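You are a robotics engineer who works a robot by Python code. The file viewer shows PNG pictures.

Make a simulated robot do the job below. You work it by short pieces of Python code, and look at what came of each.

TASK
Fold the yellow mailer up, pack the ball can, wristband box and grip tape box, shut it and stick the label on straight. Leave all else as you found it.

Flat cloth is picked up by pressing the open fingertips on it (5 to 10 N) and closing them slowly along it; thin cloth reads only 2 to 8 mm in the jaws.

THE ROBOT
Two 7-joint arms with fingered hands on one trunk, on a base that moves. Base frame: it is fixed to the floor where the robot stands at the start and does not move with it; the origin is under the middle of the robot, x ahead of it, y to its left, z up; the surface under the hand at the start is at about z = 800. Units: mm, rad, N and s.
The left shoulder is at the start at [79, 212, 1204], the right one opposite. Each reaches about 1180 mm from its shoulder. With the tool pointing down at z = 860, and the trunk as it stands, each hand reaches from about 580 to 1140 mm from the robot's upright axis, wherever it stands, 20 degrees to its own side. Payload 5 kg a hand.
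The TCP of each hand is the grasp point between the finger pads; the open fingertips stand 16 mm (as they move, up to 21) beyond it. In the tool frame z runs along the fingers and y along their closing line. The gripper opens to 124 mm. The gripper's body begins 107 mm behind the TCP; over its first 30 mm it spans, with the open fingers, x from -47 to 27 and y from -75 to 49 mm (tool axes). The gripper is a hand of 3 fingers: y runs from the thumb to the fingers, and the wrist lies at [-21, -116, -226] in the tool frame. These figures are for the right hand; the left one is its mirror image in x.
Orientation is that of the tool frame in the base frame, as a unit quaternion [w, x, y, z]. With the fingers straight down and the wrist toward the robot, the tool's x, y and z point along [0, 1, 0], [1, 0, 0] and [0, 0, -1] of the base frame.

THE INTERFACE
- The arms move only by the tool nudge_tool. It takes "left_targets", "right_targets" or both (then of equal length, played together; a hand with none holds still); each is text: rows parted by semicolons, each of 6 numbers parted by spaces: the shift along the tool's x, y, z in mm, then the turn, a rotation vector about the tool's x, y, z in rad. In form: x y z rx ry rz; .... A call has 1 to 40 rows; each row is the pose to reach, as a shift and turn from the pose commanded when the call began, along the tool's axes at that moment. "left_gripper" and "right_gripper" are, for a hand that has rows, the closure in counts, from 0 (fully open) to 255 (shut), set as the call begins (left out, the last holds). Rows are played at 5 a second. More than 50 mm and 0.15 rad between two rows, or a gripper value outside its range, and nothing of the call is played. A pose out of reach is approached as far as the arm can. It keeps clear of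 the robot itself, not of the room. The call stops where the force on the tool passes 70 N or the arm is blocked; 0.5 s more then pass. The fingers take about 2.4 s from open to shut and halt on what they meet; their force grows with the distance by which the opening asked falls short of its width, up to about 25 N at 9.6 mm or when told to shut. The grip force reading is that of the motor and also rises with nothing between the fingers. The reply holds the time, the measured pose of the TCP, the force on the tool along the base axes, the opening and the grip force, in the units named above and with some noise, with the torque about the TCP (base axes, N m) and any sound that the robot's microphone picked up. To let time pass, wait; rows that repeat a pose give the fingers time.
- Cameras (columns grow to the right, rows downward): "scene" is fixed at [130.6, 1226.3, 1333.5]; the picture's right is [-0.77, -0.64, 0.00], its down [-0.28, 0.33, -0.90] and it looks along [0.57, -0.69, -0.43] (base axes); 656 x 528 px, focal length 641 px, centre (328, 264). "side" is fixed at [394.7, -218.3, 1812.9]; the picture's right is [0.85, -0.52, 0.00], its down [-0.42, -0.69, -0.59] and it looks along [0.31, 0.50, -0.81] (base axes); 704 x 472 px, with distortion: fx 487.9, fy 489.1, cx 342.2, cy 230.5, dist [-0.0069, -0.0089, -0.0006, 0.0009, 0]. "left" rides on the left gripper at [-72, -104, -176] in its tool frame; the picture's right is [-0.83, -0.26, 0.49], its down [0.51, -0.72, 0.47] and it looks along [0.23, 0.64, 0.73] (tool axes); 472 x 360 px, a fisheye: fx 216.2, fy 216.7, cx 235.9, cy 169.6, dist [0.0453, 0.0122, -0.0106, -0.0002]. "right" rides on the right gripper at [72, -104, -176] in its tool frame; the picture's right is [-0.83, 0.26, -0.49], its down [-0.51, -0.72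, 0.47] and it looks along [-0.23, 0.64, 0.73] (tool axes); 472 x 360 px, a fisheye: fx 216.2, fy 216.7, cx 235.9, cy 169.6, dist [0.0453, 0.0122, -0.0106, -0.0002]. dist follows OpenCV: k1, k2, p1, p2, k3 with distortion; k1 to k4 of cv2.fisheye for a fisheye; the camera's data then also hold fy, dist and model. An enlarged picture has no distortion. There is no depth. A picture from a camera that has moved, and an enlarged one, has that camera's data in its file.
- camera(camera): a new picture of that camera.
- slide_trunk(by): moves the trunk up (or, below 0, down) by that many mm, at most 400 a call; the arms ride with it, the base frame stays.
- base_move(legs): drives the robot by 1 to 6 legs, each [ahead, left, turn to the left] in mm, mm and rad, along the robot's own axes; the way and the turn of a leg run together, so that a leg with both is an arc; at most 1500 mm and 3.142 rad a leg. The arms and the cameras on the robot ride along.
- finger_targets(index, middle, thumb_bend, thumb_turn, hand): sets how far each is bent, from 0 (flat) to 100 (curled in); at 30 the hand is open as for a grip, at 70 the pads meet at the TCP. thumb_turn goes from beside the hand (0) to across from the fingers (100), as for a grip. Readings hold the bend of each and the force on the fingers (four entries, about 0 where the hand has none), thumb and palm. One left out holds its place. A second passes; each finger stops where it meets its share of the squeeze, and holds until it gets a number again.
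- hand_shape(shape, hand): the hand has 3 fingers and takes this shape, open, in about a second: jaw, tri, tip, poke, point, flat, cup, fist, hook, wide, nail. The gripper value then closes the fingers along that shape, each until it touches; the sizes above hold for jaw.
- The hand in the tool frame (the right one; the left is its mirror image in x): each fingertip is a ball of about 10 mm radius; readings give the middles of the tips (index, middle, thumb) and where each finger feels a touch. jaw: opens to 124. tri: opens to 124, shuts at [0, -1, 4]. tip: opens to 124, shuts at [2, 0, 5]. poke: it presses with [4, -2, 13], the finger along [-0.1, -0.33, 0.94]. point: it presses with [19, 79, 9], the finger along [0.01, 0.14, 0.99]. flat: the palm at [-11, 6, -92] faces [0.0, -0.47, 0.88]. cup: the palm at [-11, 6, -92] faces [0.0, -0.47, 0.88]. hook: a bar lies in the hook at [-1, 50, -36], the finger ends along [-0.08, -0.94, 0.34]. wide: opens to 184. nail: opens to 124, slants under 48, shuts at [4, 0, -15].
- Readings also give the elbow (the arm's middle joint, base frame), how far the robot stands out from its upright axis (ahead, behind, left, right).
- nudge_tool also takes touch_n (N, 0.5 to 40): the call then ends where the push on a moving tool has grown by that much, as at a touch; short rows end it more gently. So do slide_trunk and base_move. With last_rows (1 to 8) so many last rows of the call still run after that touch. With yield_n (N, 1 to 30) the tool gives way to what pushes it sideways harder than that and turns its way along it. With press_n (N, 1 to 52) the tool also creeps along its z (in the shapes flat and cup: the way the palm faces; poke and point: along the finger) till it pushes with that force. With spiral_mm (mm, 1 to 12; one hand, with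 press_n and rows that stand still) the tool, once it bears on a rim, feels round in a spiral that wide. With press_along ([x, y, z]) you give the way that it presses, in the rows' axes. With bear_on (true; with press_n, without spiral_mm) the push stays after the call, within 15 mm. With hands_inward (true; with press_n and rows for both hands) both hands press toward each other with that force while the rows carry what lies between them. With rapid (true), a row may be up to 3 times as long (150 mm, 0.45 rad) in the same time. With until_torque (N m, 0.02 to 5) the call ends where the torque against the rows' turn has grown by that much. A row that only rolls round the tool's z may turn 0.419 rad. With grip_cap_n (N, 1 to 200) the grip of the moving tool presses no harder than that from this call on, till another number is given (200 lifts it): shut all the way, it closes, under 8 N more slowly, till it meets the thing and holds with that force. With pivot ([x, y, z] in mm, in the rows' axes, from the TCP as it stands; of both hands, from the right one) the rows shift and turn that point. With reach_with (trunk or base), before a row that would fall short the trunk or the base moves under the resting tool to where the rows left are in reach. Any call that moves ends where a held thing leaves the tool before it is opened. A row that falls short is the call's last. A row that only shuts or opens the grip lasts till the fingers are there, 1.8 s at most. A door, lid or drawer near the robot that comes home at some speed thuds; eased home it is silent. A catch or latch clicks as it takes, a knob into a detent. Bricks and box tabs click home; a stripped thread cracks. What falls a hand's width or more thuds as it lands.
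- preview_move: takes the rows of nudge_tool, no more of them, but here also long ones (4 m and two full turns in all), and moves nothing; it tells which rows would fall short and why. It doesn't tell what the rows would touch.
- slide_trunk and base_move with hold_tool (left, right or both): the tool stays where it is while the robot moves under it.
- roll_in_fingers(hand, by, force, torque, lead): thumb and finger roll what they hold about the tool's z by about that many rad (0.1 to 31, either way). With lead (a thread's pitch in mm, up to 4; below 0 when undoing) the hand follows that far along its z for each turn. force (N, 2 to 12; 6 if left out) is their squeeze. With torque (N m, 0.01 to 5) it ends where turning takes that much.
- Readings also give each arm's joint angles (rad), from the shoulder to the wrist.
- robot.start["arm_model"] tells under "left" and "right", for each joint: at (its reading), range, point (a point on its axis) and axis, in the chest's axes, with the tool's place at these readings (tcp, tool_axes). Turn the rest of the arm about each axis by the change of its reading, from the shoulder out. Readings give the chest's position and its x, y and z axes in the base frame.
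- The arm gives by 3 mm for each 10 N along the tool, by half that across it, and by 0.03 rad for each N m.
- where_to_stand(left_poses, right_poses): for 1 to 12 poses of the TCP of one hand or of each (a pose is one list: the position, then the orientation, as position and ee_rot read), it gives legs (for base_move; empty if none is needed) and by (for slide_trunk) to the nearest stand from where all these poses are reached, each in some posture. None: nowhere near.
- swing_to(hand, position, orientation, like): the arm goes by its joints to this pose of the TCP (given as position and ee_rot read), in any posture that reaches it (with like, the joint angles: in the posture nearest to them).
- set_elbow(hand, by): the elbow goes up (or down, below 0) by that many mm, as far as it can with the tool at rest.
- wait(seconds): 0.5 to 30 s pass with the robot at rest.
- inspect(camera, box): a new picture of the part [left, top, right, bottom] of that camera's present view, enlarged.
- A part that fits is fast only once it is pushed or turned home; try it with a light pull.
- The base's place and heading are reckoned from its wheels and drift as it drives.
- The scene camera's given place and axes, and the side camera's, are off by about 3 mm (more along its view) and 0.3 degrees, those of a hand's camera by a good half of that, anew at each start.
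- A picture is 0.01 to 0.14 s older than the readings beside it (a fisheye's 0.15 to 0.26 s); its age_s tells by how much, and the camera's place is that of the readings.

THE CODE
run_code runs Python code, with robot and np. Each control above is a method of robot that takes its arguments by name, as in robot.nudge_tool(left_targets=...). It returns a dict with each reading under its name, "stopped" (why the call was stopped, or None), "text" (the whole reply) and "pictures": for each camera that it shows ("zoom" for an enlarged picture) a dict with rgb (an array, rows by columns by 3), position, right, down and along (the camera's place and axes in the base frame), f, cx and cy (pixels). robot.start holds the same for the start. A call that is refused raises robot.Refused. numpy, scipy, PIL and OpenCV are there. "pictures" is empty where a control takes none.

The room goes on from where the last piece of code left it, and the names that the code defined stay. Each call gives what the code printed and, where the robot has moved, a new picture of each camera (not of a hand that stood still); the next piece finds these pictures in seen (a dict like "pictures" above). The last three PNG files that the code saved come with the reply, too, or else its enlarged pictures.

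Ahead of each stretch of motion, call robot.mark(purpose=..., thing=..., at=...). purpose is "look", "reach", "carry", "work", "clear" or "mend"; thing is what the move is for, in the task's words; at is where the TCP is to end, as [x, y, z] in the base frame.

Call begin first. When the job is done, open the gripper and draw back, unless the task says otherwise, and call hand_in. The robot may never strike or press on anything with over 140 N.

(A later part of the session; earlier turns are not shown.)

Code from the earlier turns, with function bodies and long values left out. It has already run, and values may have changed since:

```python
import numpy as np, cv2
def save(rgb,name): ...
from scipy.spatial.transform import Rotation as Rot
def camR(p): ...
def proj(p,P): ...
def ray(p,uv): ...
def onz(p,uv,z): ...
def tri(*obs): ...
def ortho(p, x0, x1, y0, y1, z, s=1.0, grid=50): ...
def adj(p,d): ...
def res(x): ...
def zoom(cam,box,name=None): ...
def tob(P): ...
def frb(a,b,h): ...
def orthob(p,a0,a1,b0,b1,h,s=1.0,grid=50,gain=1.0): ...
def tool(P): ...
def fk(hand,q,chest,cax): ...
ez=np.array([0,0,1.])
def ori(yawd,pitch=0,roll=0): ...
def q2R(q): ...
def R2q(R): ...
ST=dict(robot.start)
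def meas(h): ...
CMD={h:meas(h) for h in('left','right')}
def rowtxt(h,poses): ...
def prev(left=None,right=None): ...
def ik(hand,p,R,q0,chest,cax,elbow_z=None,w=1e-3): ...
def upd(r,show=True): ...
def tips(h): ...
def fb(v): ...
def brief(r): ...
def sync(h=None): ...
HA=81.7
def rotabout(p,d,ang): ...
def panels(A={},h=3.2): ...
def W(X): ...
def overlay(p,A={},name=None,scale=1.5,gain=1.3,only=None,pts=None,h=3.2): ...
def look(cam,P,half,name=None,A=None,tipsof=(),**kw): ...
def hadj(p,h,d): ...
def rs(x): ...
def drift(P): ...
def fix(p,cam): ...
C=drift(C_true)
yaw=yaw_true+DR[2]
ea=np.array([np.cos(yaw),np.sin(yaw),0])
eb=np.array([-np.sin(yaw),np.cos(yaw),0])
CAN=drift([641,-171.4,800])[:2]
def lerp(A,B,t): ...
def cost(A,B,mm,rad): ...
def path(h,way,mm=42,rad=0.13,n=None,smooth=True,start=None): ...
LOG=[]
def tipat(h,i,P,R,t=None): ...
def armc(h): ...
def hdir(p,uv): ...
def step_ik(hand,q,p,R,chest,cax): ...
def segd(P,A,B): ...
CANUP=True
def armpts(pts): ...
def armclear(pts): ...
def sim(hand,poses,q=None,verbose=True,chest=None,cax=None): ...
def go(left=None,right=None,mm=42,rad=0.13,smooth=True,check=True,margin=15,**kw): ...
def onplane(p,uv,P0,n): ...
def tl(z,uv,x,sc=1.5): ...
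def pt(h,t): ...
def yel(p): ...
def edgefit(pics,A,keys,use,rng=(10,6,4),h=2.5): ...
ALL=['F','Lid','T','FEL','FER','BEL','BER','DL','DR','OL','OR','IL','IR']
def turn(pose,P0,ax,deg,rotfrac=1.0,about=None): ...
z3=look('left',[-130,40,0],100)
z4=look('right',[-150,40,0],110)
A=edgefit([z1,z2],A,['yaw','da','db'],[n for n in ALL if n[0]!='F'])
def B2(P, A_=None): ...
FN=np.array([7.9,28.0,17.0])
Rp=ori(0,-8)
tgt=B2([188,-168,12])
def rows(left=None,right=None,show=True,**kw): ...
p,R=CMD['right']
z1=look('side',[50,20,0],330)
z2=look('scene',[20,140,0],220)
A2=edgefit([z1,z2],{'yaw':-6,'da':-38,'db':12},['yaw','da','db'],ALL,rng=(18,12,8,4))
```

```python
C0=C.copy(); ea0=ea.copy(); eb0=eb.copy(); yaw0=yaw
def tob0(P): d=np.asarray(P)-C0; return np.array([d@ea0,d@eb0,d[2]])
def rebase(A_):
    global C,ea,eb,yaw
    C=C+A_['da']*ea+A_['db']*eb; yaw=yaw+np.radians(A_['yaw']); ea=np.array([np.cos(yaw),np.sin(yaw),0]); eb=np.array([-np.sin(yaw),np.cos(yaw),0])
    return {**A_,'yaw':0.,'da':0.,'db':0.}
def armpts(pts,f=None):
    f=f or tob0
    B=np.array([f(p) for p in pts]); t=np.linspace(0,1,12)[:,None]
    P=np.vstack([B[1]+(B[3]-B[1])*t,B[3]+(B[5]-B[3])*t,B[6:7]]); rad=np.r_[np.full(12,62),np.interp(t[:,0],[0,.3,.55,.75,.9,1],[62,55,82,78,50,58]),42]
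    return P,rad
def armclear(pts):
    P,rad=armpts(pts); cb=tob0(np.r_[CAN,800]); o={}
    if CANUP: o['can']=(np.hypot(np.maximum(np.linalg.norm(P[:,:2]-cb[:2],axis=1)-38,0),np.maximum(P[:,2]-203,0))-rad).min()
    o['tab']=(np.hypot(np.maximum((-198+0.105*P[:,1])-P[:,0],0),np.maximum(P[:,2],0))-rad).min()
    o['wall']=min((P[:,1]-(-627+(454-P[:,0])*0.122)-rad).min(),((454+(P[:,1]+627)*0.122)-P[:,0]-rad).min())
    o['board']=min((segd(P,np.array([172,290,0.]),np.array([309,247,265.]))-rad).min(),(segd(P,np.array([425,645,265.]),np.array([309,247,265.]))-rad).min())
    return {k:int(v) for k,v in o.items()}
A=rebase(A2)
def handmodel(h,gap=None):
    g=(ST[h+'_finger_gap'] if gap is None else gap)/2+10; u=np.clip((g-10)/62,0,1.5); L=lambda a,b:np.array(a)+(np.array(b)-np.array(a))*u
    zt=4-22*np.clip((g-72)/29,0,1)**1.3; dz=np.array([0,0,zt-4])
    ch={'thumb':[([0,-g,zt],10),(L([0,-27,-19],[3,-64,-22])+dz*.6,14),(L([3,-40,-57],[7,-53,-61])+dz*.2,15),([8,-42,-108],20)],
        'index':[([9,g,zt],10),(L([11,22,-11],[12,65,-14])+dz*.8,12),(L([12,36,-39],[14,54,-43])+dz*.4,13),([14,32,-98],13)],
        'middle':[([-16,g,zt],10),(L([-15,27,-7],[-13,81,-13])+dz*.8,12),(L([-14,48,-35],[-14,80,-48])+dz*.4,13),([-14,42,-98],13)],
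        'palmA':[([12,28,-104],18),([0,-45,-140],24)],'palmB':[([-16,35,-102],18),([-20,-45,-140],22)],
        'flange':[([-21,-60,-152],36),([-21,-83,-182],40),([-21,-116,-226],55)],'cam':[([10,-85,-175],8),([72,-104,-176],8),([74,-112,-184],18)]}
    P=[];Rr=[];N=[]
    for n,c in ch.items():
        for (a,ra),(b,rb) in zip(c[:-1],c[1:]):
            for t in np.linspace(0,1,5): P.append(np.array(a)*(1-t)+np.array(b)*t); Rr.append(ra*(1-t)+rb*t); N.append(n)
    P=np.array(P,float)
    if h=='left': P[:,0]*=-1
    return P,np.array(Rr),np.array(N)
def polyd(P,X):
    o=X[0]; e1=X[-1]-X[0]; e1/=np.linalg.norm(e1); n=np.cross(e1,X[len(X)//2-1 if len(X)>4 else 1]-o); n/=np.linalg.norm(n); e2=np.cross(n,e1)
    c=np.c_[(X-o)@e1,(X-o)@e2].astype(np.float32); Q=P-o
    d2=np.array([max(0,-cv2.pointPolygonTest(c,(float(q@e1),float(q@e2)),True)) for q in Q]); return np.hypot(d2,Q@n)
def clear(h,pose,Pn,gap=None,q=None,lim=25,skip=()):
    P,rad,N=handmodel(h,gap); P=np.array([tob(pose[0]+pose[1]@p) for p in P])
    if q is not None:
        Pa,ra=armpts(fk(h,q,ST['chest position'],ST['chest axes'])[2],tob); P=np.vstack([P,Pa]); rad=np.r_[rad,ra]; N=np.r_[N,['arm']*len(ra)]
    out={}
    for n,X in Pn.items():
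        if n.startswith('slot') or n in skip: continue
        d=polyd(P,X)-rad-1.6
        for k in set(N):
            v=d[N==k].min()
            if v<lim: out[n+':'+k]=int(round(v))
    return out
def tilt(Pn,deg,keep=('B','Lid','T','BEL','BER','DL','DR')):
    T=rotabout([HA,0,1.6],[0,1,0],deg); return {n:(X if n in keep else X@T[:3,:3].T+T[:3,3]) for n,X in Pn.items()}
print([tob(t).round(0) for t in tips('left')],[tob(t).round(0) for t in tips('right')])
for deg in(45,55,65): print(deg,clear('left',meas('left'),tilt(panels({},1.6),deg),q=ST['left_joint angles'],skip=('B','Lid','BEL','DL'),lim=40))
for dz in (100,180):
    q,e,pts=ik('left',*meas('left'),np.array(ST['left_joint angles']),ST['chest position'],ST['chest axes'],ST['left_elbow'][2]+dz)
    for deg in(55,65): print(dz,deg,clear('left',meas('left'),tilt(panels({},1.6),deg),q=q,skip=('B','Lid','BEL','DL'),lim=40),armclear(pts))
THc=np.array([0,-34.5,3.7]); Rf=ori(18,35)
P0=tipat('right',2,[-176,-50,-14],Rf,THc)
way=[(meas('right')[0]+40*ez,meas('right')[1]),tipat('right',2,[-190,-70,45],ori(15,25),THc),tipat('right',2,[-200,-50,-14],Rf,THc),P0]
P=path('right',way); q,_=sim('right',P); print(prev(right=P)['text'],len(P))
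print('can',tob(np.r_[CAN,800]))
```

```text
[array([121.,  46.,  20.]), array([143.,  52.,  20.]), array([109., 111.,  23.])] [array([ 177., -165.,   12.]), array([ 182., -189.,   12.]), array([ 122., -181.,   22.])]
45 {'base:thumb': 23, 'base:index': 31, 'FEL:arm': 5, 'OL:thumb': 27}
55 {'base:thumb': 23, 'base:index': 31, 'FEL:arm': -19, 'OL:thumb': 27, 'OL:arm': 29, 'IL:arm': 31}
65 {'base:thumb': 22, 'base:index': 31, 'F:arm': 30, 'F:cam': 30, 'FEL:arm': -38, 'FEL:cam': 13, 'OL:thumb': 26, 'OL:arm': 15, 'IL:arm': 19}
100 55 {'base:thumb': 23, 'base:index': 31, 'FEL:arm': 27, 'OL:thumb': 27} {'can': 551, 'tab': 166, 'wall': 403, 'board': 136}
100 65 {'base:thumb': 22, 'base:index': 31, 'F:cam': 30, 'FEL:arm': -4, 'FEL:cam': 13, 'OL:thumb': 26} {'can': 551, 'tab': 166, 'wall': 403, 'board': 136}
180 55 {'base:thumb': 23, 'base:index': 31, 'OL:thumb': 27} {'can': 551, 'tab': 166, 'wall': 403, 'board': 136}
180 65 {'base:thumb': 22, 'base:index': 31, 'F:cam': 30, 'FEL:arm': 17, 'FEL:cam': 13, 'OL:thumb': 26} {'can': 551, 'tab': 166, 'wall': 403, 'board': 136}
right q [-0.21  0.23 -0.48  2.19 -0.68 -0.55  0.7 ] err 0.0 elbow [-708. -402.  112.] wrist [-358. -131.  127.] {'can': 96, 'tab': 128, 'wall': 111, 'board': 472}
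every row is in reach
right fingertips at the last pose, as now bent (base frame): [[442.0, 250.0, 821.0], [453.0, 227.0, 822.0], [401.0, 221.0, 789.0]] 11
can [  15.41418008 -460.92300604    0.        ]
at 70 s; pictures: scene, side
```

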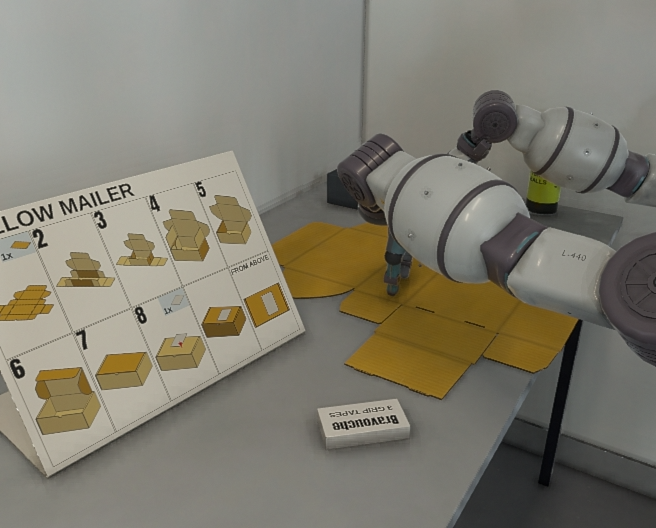

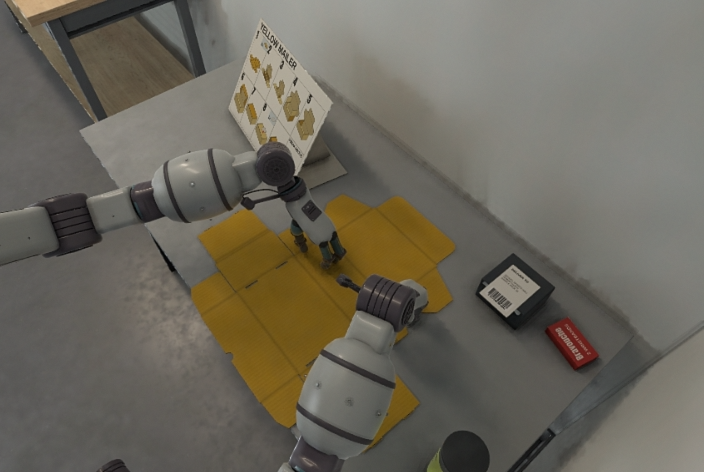

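```python
robot.mark(purpose='work',thing='hold the back wall of the yellow mailer down',at=list(frb(120,79,19)))
upd(robot.set_elbow(hand='left',by=170),False); sync('left'); p,R=CMD['left']
rows(left=[(p-3*ez,R),(p-5*ez,R)],press_n=18,bear_on=True,show=False)
robot.mark(purpose='reach',thing='front edge of the yellow mailer',at=list(P0[0]))
sync('right')
way=[(meas('right')[0]+40*ez+6*ea,meas('right')[1]),tipat('right',2,[-185,-70,45],ori(15,25),THc),tipat('right',2,[-202,-50,-8],Rf,THc)]
go(right=way,right_gripper=155,show=False)
go(right=[tipat('right',2,[-192,-50,-15],Rf,THc),tipat('right',2,[-177,-50,-13],Rf,THc)],mm=8)
print(ST['right_touch'])
look('right',[-175,-40,0],45,'a.png',A,gain=1.3)
look('scene',[-150,-30,20],70,'b.png',A,gain=1.3,tipsof=['right'])
```

```text
t 77.1 stopped: None ["right joints allow a turn about the tool's z of: [0.0, -5.411]", 'stops so far: 1']
  l tcp [120.8  77.5  18.3] F [ 0.3 -0.6 18.4] gap 45.4 ff [13.1, 2.0, 0.0, 0.1, 3.3, 0.0] elb [-244.  415.  390.] 
     tips [[122.8, 43.5, 13.3], [145.5, 49.8, 13.1], [112.3, 109.4, 14.8]]
  r tcp [-149.3  -42.3    7.3] F [-0.2  0.4  0.6] gap 47.2 ff [0.0, 0.1, 0.0, 0.1, 0.0, 0.0] elb [-707. -403.  114.] 
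     tips [[-122.5, -24.6, 22.6], [-115.2, -48.3, 22.8], [-175.1, -50.1, -16.2]]
None
at 77 s; pictures: scene, right, left, side, a.png, b.png
```

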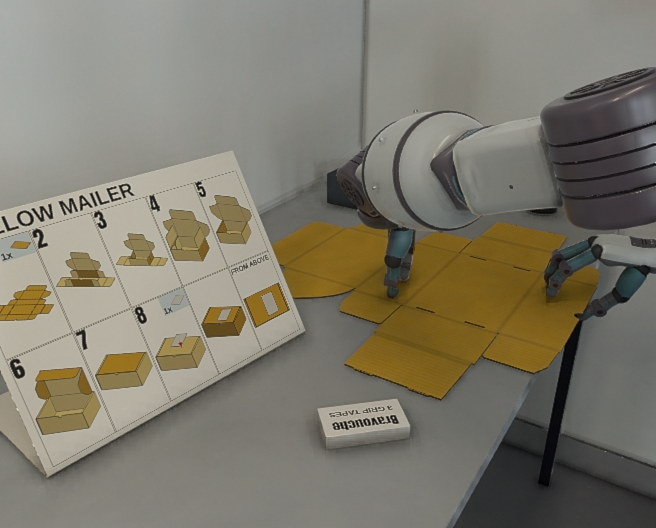

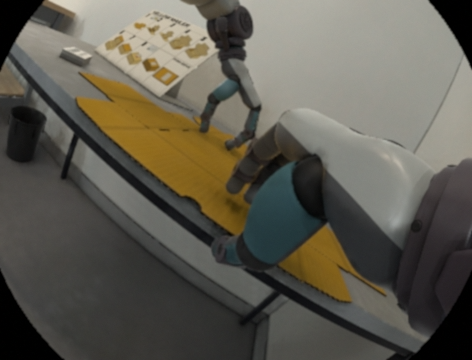

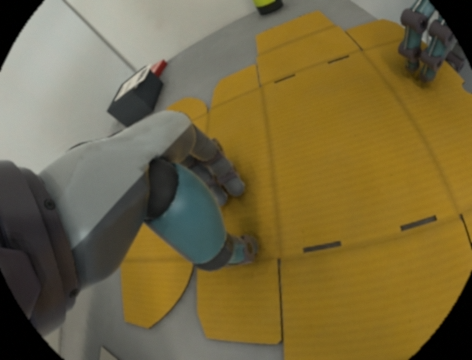

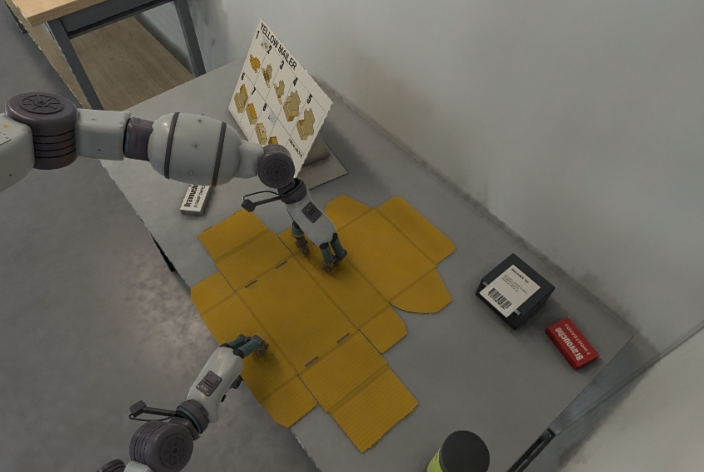

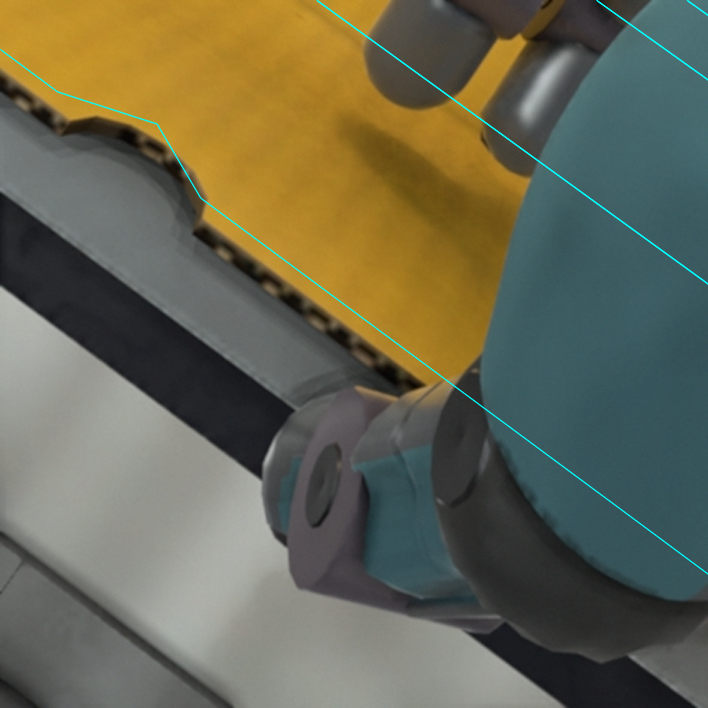

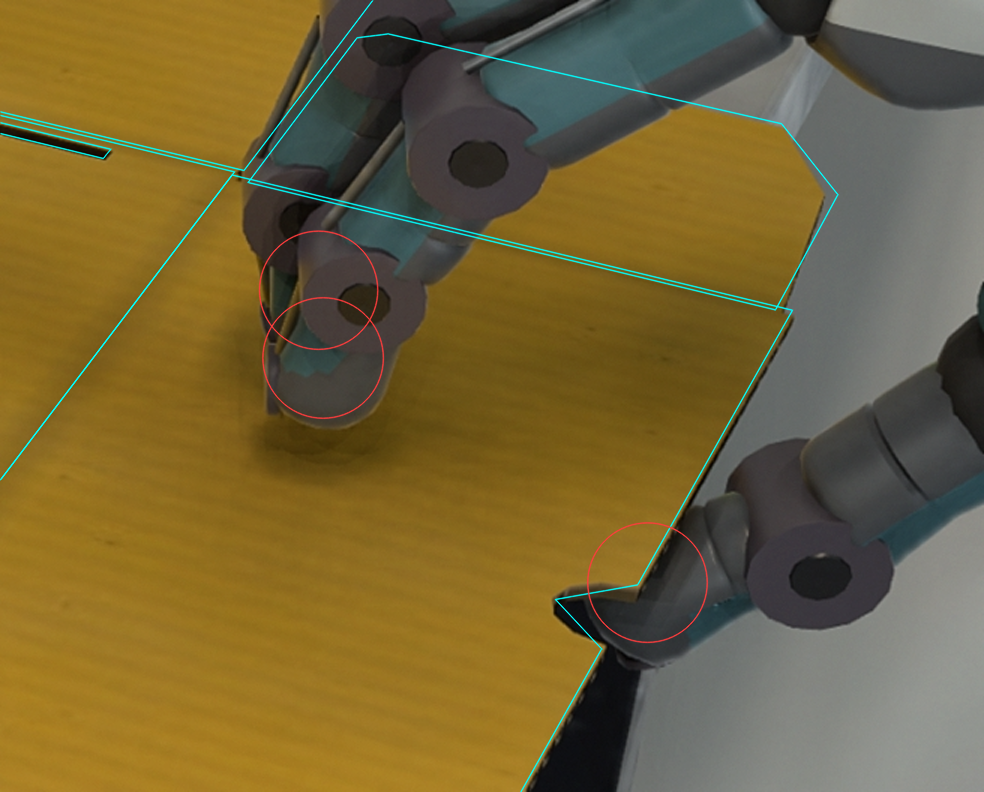

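```python
robot.mark(purpose='work',thing='crease the back wall of the yellow mailer',at=list(frb(-105,-42,140)))
def arcB(th,r,pitch,b=-50,yawd=18): t=np.radians(th); return tipat('right',2,[HA-r*np.cos(t),b,1.6+r*np.sin(t)],ori(yawd,pitch),THc)
P=[arcB(th,np.interp(th,[-3.5,8,30],[257,253,245]),np.interp(th,[0,30],[35,28])) for th in np.r_[-1.5,1,4,8,12,16.5,21,25.5,30]]
sim('right',P); rows(right=P); upd(robot.wait(seconds=0.5)); print(ST['right_touch'],ST['right_ft_torque'])
look('scene',[-40,80,60],200,'a.png',None,gain=1.3,tipsof=['right'])
look('left',[-80,0,100],150,'b.png',None,gain=1.1)
```

```text
right q [ 0.09  0.27 -0.54  2.42 -0.32 -1.1   0.46] err 0.2 elbow [-571. -404.   82.] wrist [-294. -126.  288.] {'can': 349, 'tab': 153, 'wall': 109, 'board': 593}
t 79.5 stopped: None ["right joints allow a turn about the tool's z of: [0.349, -5.585]", 'stops so far: 1']
  l tcp [120.7  77.9  18.3] F [ 1.3 -0.4 17.2] gap 48.7 ff [12.0, 3.9, 0.0, 0.0, 1.4, 0.0] elb [-241.  415.  389.] 
     tips [[122.3, 44.5, 13.4], [145.1, 49.0, 12.3], [110.5, 112.2, 15.4]]
  r tcp [-106.3  -41.2  141.5] F [-0.3  0.3 -2.3] gap 48.0 ff [0.0, 0.0, 0.0, 0.0, 1.6, 0.0] elb [-574. -405.   84.] 
     tips [[-78.1, -22.9, 153.3], [-70.7, -46.6, 153.6], [-132.8, -49.7, 122.9]]
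t 80.0 stopped: None ['stops so far: 1']
  l tcp [120.2  77.1  20.5] F [ 2.5  2.  19.5] gap 43.8 ff [12.5, 2.1, 0.0, 0.0, 4.0, 0.1] elb [-242.  417.  390.] 
     tips [[119.8, 43.9, 15.5], [145.9, 48.6, 14.7], [109.4, 110.7, 16.4]]
  r tcp [-106.   -41.5  141.7] F [-1.2 -0.6 -1. ] gap 47.8 ff [0.0, 0.0, 0.0, 0.0, 1.3, 0.0] elb [-574. -405.   84.] 
     tips [[-77.8, -23.2, 153.5], [-70.4, -46.9, 153.8], [-132.5, -50.0, 123.1]]
[None, None, [-2.3, -31.0, -14.2]] [0.03, -0.04, 0.0]
at 80 s; pictures: scene, right, side, a.png, b.png
```

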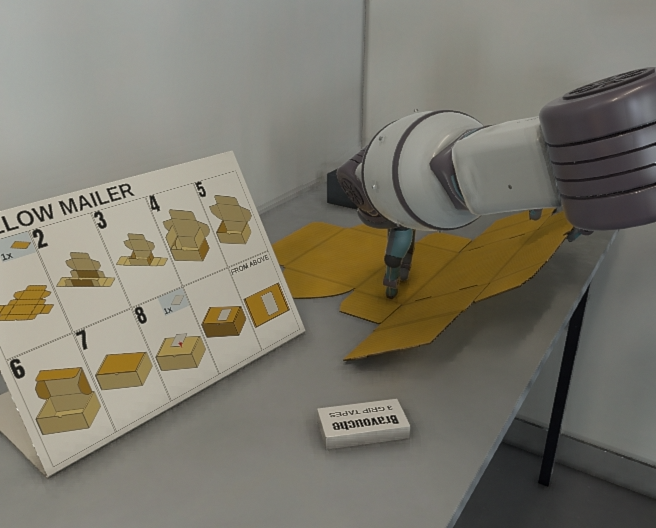

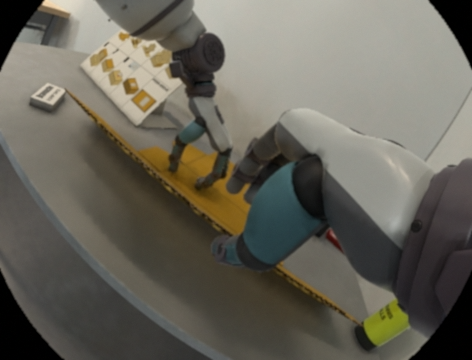

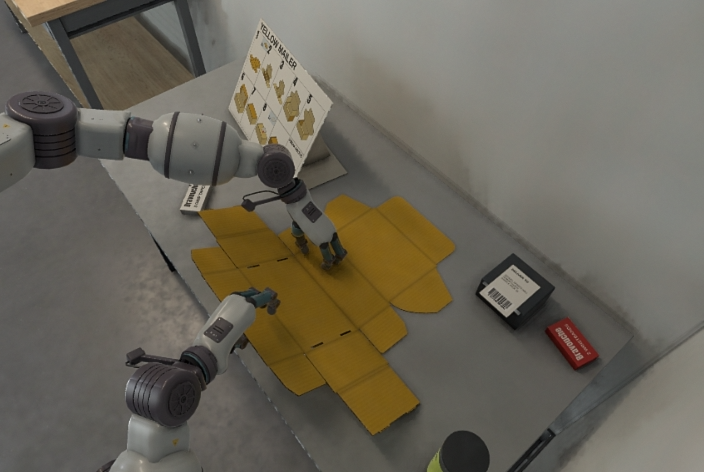

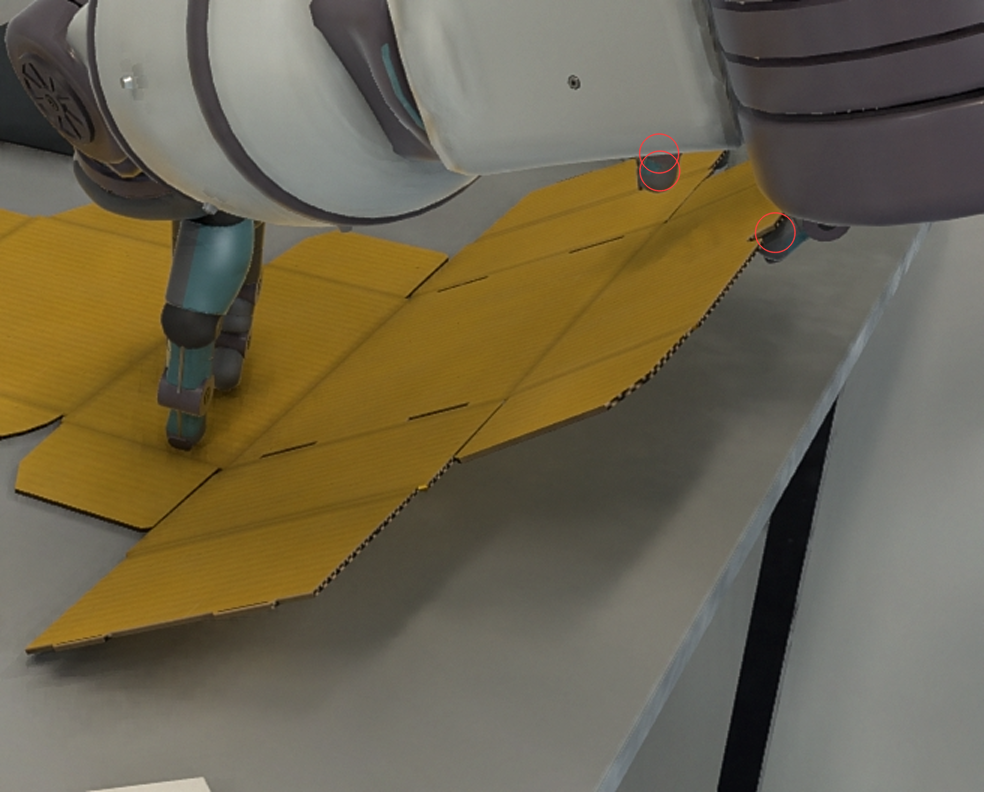

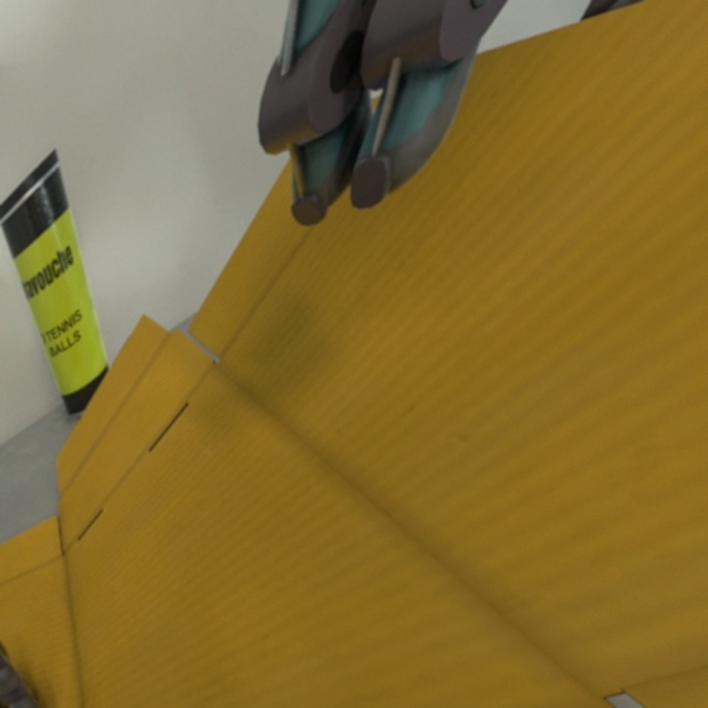

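```python
_pan=panels
def panels(A={},h=3.2):
    P=_pan({**A,'B':A.get('B',0.),'yaw':0.,'da':0.,'db':0.},h)
    T=np.eye(4)
    if A.get('tilt',0): T=rotabout([HA,0,1.6],[0,1,0],A['tilt'])
    T0=rotabout([0,0,0],[0,0,1],A.get('yaw',0.)); T0[:3,3]=[A.get('da',0.),A.get('db',0.),0]; T=T0@T
    return {n:X@T[:3,:3].T+T[:3,3] for n,X in P.items()}
z1=look('side',[0,0,40],300); z2=look('scene',[-20,140,40],200)
for t in(26,29):
    At=edgefit([z1,z2],{**A,'tilt':t,'B':t,'F':8,'OL':-3,'OR':-3},['tilt','F','OL','OR','IL','IR','FEL','FER'],['F','FEL','FER','OL','OR','IL','IR'],rng=(12,8,4))
overlay(z2,{**At,'B':At['tilt']},'a.png')
P=[arcB(th,np.interp(th,[30,58],[245,243]),np.interp(th,[30,58],[28,15])) for th in np.linspace(30,57,7)[1:]]
sim('right',P); print(prev(right=P)['text'])
robot.mark(purpose='work',thing='crease the back wall of the yellow mailer',at=list(P[-1][0]))
rows(right=P); print(ST['right_touch'])
look('scene',[-20,80,80],200,'b.png',None,gain=1.3,tipsof=['right'])
```

```text
fit {'tilt': 29.27, 'F': 7.06, 'OL': 0.9, 'OR': -0.1, 'IL': 1.14, 'IR': 0.86, 'FEL': 1.89, 'FER': -0.6} 193 med 0.74
fit {'tilt': 29.27, 'F': 7.07, 'OL': 0.92, 'OR': -0.1, 'IL': 1.09, 'IR': 0.86, 'FEL': 1.89, 'FER': -0.6} 192 med 0.75
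right q [ 0.48  0.17 -0.44  2.33 -0.01 -1.58  0.33] err 0.0 elbow [-397. -336.   91.] wrist [-177. -113.  405.] {'can': 267, 'tab': 198, 'wall': 135, 'board': 541}
every row is in reach
right fingertips at the last pose, as now bent (base frame): [[581.0, 271.0, 1023.0], [591.0, 248.0, 1022.0], [524.0, 234.0, 1007.0]]
t 81.7 stopped: None ["right joints allow a turn about the tool's z of: [1.571, -4.538]", 'stops so far: 1']
  l tcp [121.4  76.7  19.6] F [ 2.4  0.8 16.1] gap 47.7 ff [6.2, 6.0, 0.1, 0.1, 4.4, 0.0] elb [-243.  416.  386.] 
     tips [[123.7, 43.1, 14.3], [145.5, 49.8, 14.6], [111.5, 109.3, 16.6]]
  r tcp [-21.1 -39.6 217.1] F [-0.8 -0.7 -2. ] gap 48.5 ff [0.0, 0.1, 0.0, 0.0, 1.4, 0.0] elb [-381. -362.   99.] 
     tips [[8.9, -20.7, 221.1], [16.3, -44.4, 221.4], [-52.6, -49.4, 204.5]]
[None, None, [-2.7, -26.3, 1.0]]
at 82 s; pictures: scene, right, left, side, a.png, b.png
```

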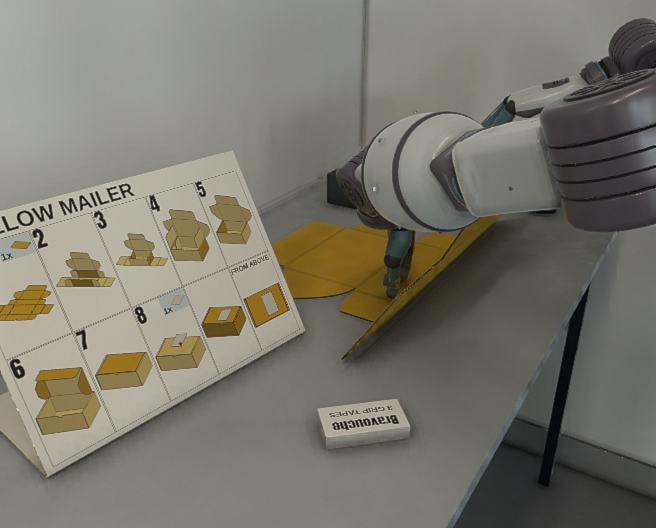

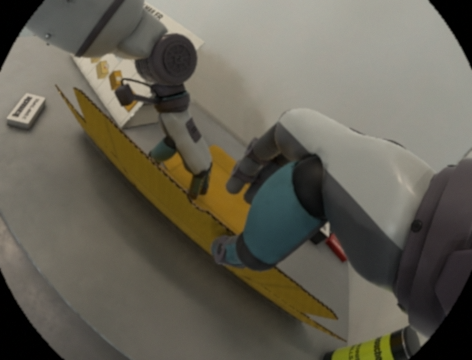

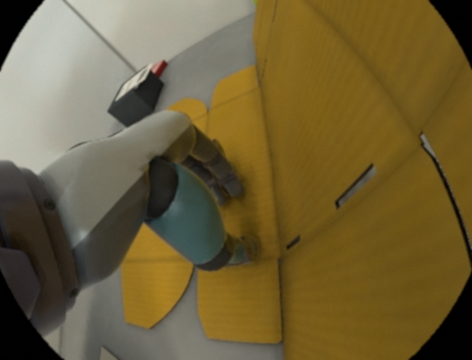

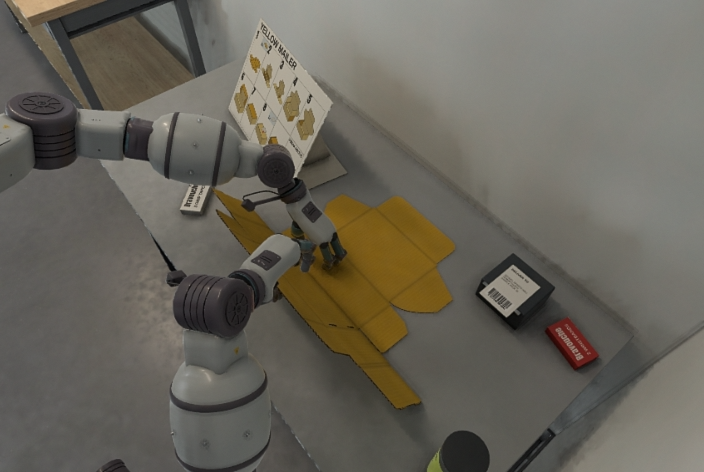

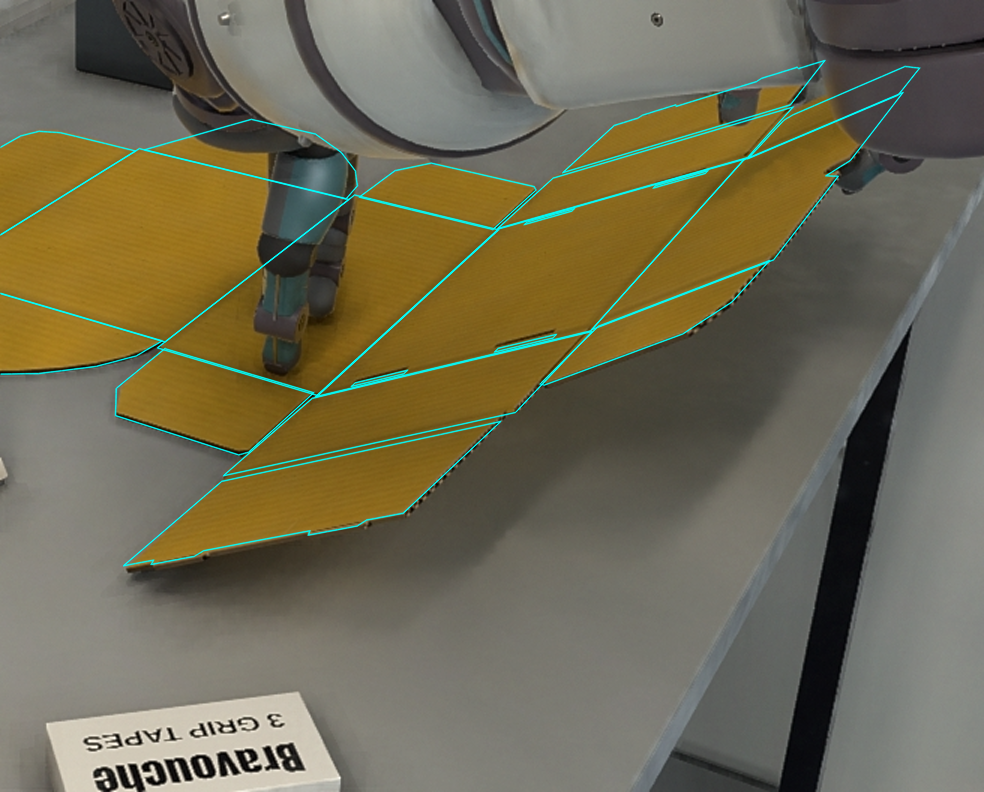

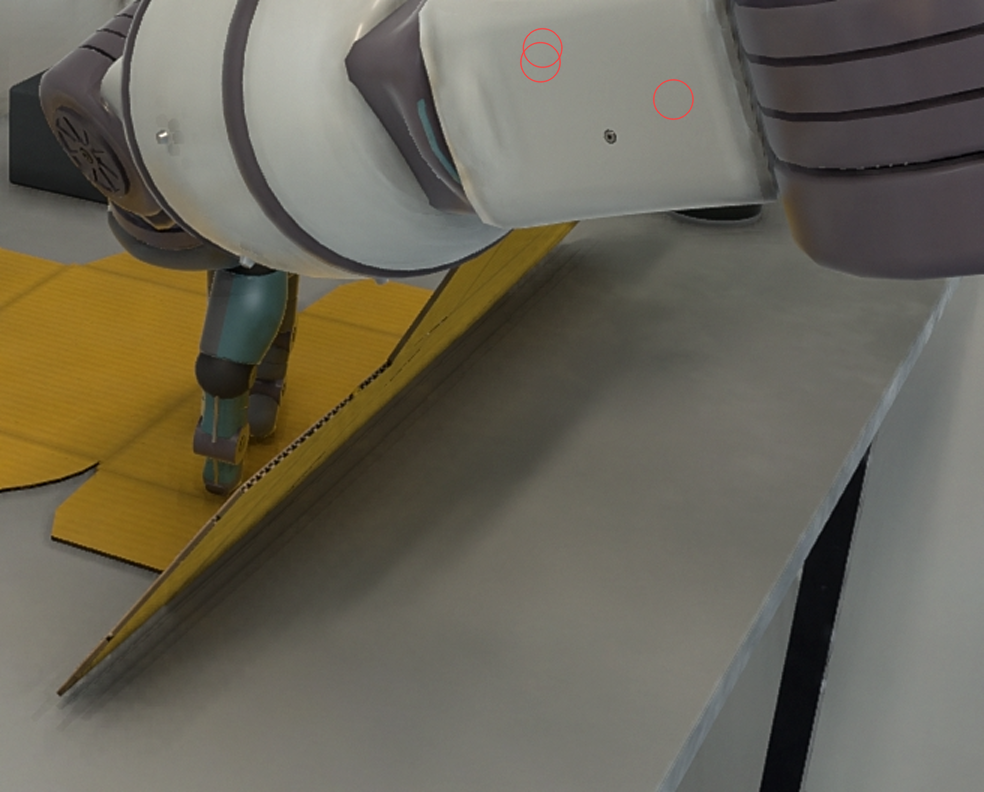

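```python
z1=look('side',[20,0,80],300); z2=look('scene',[0,140,60],200)
At=edgefit([z1,z2],{**A,'tilt':56,'B':56,'F':8},['tilt','F'],['F','FEL','FER','OL','OR','IL','IR'],rng=(10,6,4))
P=[arcB(th,243,np.interp(th,[30,58],[28,15]),b=np.interp(th,[28,57],[-70,-50])) for th in np.linspace(57,28,7)[1:]]
rows(right=P); print(ST['right_touch'])
z1=look('side',[20,0,80],300); z2=look('scene',[0,140,60],200)
for t in(30,36,42):
    At=edgefit([z1,z2],{**A,'tilt':t,'B':t,'F':1},['tilt','F'],['F','FEL','FER','OL','OR','IL','IR'],rng=(12,8,4))
overlay(z2,{**At,'B':At['tilt']},'a.png')
```

```text
fit {'tilt': 56.56, 'F': 6.01} 161 med 0.86
t 83.5 stopped: None ["right joints allow a turn about the tool's z of: [0.349, -5.411]", 'stops so far: 1']
  l tcp [121.2  76.8  19.9] F [ 0.8  1.2 19.6] gap 46.9 ff [7.5, 3.7, 0.0, 0.0, 7.1, 0.0] elb [-246.  419.  389.] 
     tips [[121.8, 43.2, 15.0], [145.8, 50.1, 15.0], [110.8, 110.2, 16.5]]
  r tcp [-106.   -60.7  135.8] F [-1.   0.1 -0.6] gap 49.2 ff [0.0, 0.0, 0.0, 0.0, 0.5, 0.1] elb [-566. -442.   92.] 
     tips [[-77.6, -42.6, 147.5], [-70.4, -66.3, 147.6], [-135.5, -70.0, 115.6]]
[None, None, [-2.7, -33.9, -19.7]]
fit {'tilt': 30.61, 'F': 1.13} 185 med 1.14
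fit {'tilt': 33.97, 'F': 6.08} 83 med 0.92
fit {'tilt': 42.82, 'F': 1.67} 77 med 1.03
at 83 s; pictures: scene, right, side, a.png
```

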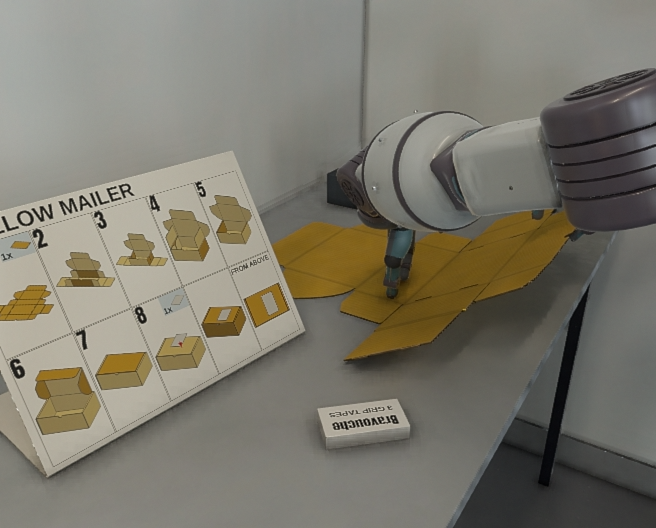

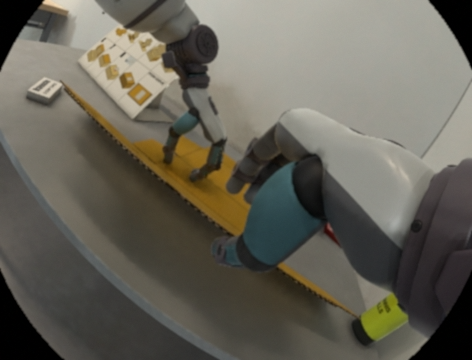

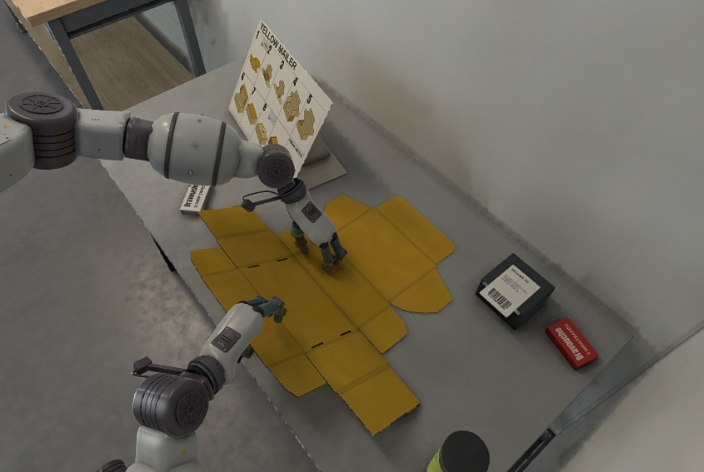

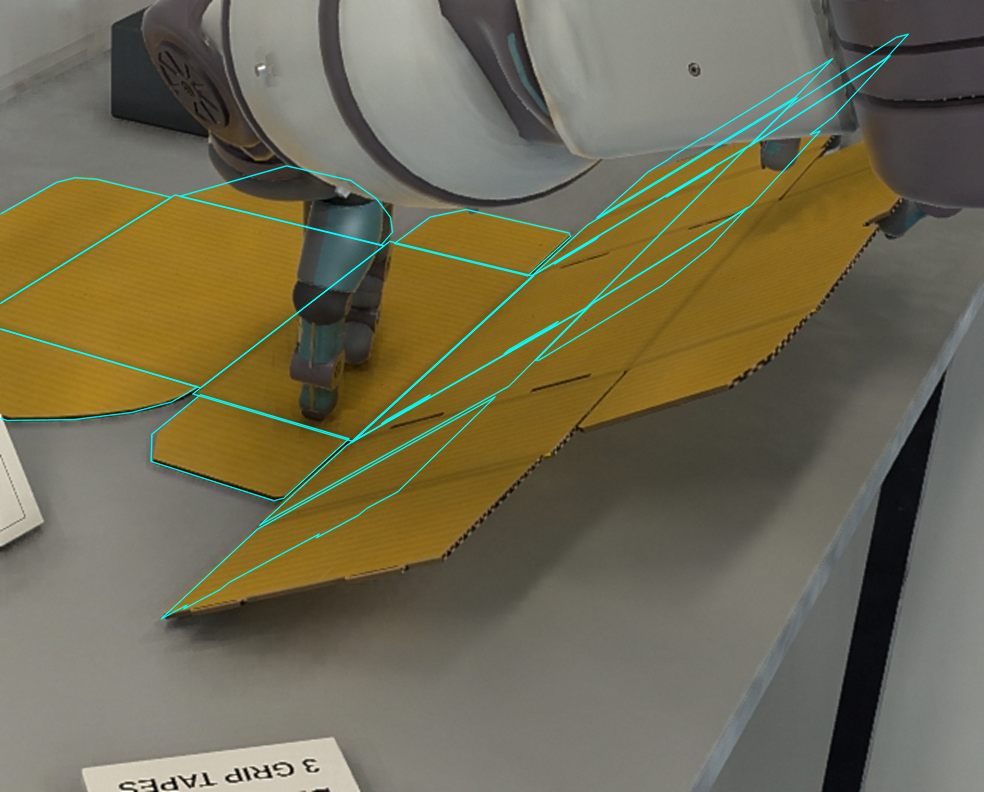

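```python
robot.mark(purpose='work',thing='hold the base of the yellow mailer down',at=list(frb(25,72,19)))
Rl=CMD['left'][1]; Rl2=ori(-80)
Lw=[(frb(121,77,48),Rl),(frb(112,77,82),Rl),(frb(88,76,92),Rl),(frb(60,74,88),lerp((C,Rl),(C,Rl2),.5)[1]),(frb(36,72,70),Rl2),(frb(25,72,48),Rl2),(frb(25,72,38),Rl2)]
Rw=[arcB(th,np.interp(th,[-3.5,8,28],[256,252,244]),np.interp(th,[0,30],[35,28]),b=np.interp(th,[0,28],[-85,-70]),yawd=np.interp(th,[0,28],[14,18])) for th in(25,20,14,8,3,-1,-3)]
sim('left',Lw); sim('right',Rw); print(prev(left=Lw,right=Rw)['text'])
rows(left=Lw,right=Rw)
z1=look('side',[60,0,30],330); z2=look('scene',[60,140,30],220)
A2=edgefit([z1,z2],{**A},['yaw','da','db'],['F','FEL','FER','OL','OR','IL','IR'],rng=(12,8,4))
for t in(14,20,26): A3=edgefit([z1,z2],{**A2,'B':t,'Lid':-2},['B','Lid'],['Lid','T','BEL','BER','DL','DR'],rng=(14,8,4))
overlay(z1,A3,'a.png')
```

```text
left q [ 1.46  0.73 -1.66  1.62  1.77 -0.76 -0.86] err 0.1 elbow [-285.  470.  408.] wrist [ 26. 190. 264.] {'can': 538, 'tab': 177, 'wall': 402, 'board': 143}
right q [-0.23  0.27 -0.46  2.22 -0.74 -0.59  0.8 ] err 0.2 elbow [-712. -424.  117.] wrist [-361. -154.  129.] {'can': 346, 'tab': 152, 'wall': 80, 'board': 609}
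every row is in reach
left fingertips at the last pose, as now bent (base frame): [[582.0, 331.0, 824.0], [606.0, 338.0, 823.0], [571.0, 398.0, 825.0]]
right fingertips at the last pose, as now bent (base frame): [[455.0, 214.0, 827.0], [464.0, 190.0, 827.0], [404.0, 184.0, 789.0]]
t 86.0 stopped: None ["left joints allow a turn about the tool's z of: [2.618, -3.316]", "right joints allow a turn about the tool's z of: [0.175, -5.236]", 'stops so far: 1']
  l tcp [21.8 73.1 27.9] F [ 0.1 -0.4  0.3] gap 46.9 ff [0.1, 0.0, 0.1, 0.0, 0.0, 0.1] elb [-282.  467.  408.] 
     tips [[18.5, 39.6, 22.6], [42.6, 44.2, 22.0], [15.8, 107.0, 24.4]]
  r tcp [-146.9  -77.8   10.5] F [-0.7 -0.   0.1] gap 46.3 ff [0.1, 0.0, 0.0, 0.0, 0.0, 0.1] elb [-710. -420.  115.] 
     tips [[-119.0, -62.1, 25.9], [-113.4, -86.2, 26.1], [-172.5, -84.8, -11.9]]
fit {'yaw': 0.15, 'da': 0.6, 'db': -2.74} 138 med 1.06
fit {'B': 12.35, 'Lid': -0.77} 186 med 1.16
fit {'B': 12.4, 'Lid': -0.84} 185 med 1.16
fit {'B': 12.3, 'Lid': 28.16} 67 med 1.2
at 86 s; pictures: scene, right, left, side, a.png
```

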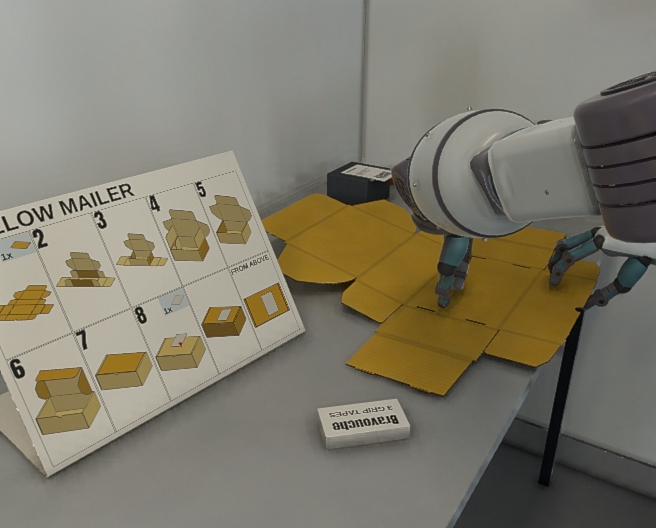

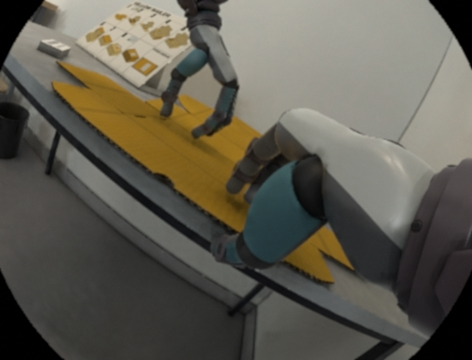

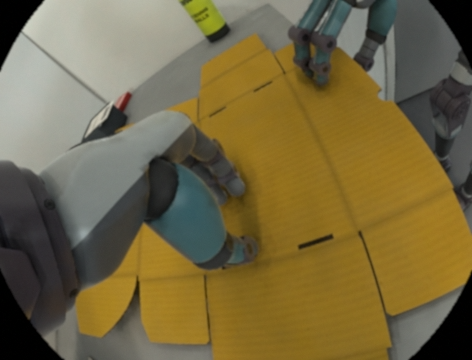

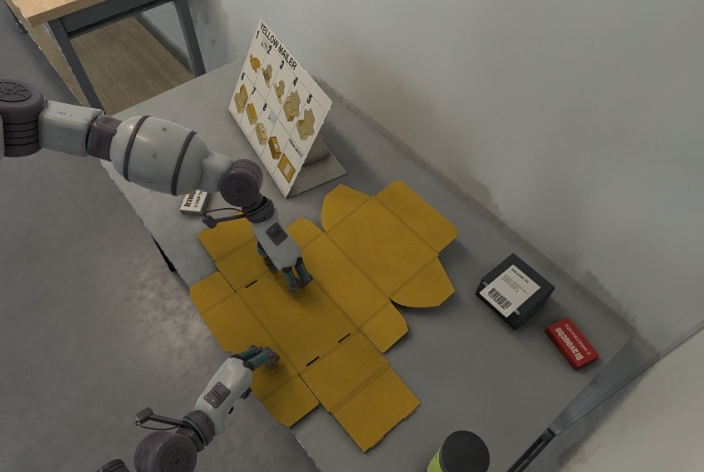

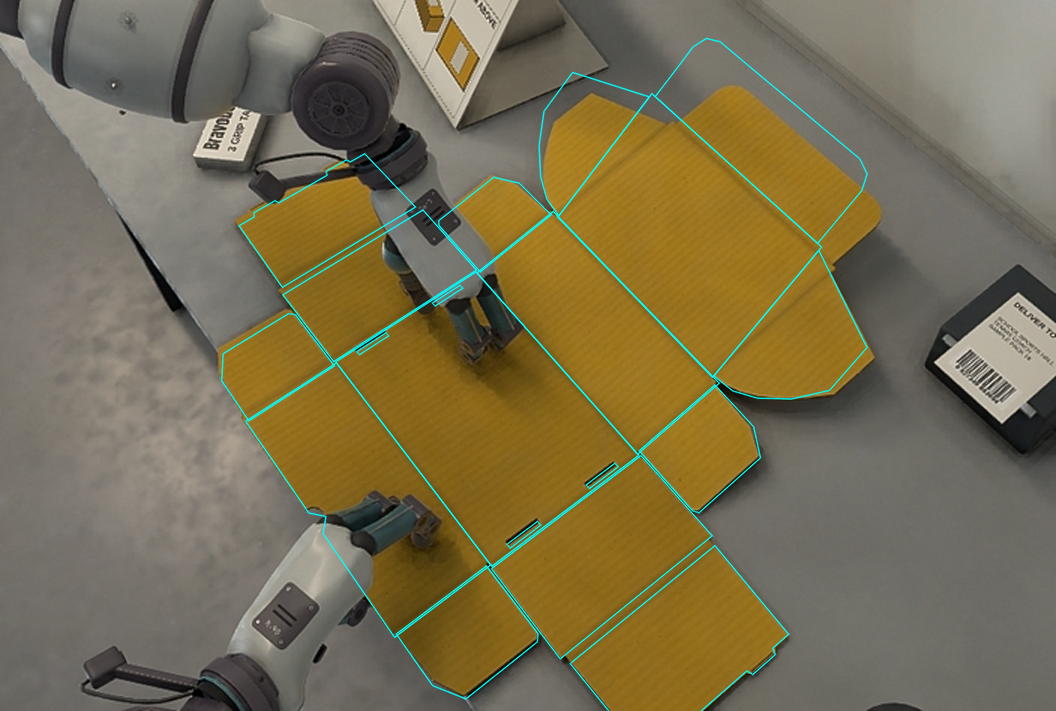

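```python
sync('left'); p,R=CMD['left']
rows(left=[(p-5*ez+2*ea,R),(p-9*ez+3*ea,R),(p-10*ez+3*ea,R)],press_n=24,bear_on=True,show=False)
z1=look('side',[60,0,30],330); z2=look('scene',[60,140,30],220)
A2=edgefit([z1,z2],{**A},['yaw','da','db'],['F','FEL','FER','OL','OR','IL','IR'],rng=(8,4))
A2=edgefit([z1,z2],{**A2,'B':14,'Lid':-1},['B','Lid'],['Lid','T','BEL','BER','DL','DR'],rng=(14,8,4))
A=rebase(A2)
def arcF(th,r,pitch=32,b=-85,yawd=14): t=np.radians(th); return tipat('right',2,[-HA-r*np.cos(t),b,1.6+r*np.sin(t)],ori(yawd,pitch),THc)
P=[arcF(th,np.interp(th,[-8,10,45,112],[92,89,82,80]),np.interp(th,[0,112],[35,28])) for th in np.r_[-4,2,10,20,31,43,55,67,79,90,99,106,111]]
q,_=sim('right',P); print(clear('left',meas('left'),panels({**A,'F':121},1.6),q=ST['left_joint angles'],skip=('base','OL')))
robot.mark(purpose='work',thing='front wall of the yellow mailer',at=list(P[-1][0]))
rows(right=P); print(ST['right_touch'])
z1=look('side',[-50,0,30],220); z2=look('scene',[-50,140,50],150); z3=look('right',[-50,60,50],110)
At=edgefit([z1,z2,z3],{**A,'F':119},['F','FEL','FER'],['F','FEL','FER'],rng=(10,6,4))
overlay(z2,At,'a.png')
```

```text
fit {'yaw': 0.27, 'da': -0.06, 'db': -2.06} 165 med 0.63
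fit {'B': 14.56, 'Lid': -1.97} 184 med 0.8
right q [ 0.18  0.35 -0.48  2.24 -0.27 -1.    0.58] err 0.3 elbow [-528. -433.   92.] wrist [-222. -149.  240.] {'can': 277, 'tab': 155, 'wall': 81, 'board': 548}
{}
t 90.3 stopped: None ["right joints allow a turn about the tool's z of: [0.524, -5.236]", 'stops so far: 1']
  l tcp [25.8 72.7 18.3] F [-0.5  0.4 22.6] gap 47.9 ff [13.7, 2.9, 0.1, 0.0, 6.3, 0.0] elb [-280.  463.  397.] 
     tips [[23.6, 38.7, 13.4], [46.2, 43.2, 13.8], [20.0, 106.0, 14.3]]
  r tcp [-27.  -77.7  97. ] F [-2.4  0.   1.5] gap 45.9 ff [0.0, 0.0, 0.0, 0.1, 3.0, 0.0] elb [-527. -431.   92.] 
     tips [[2.6, -61.4, 108.5], [8.3, -85.6, 108.7], [-53.9, -83.0, 78.2]]
[None, None, [-4.0, -31.4, 12.2]]
fit {'F': 110.55, 'FEL': -7.39, 'FER': 4.06} 111 med 1.44
at 90 s; pictures: scene, right, left, side, a.png
```

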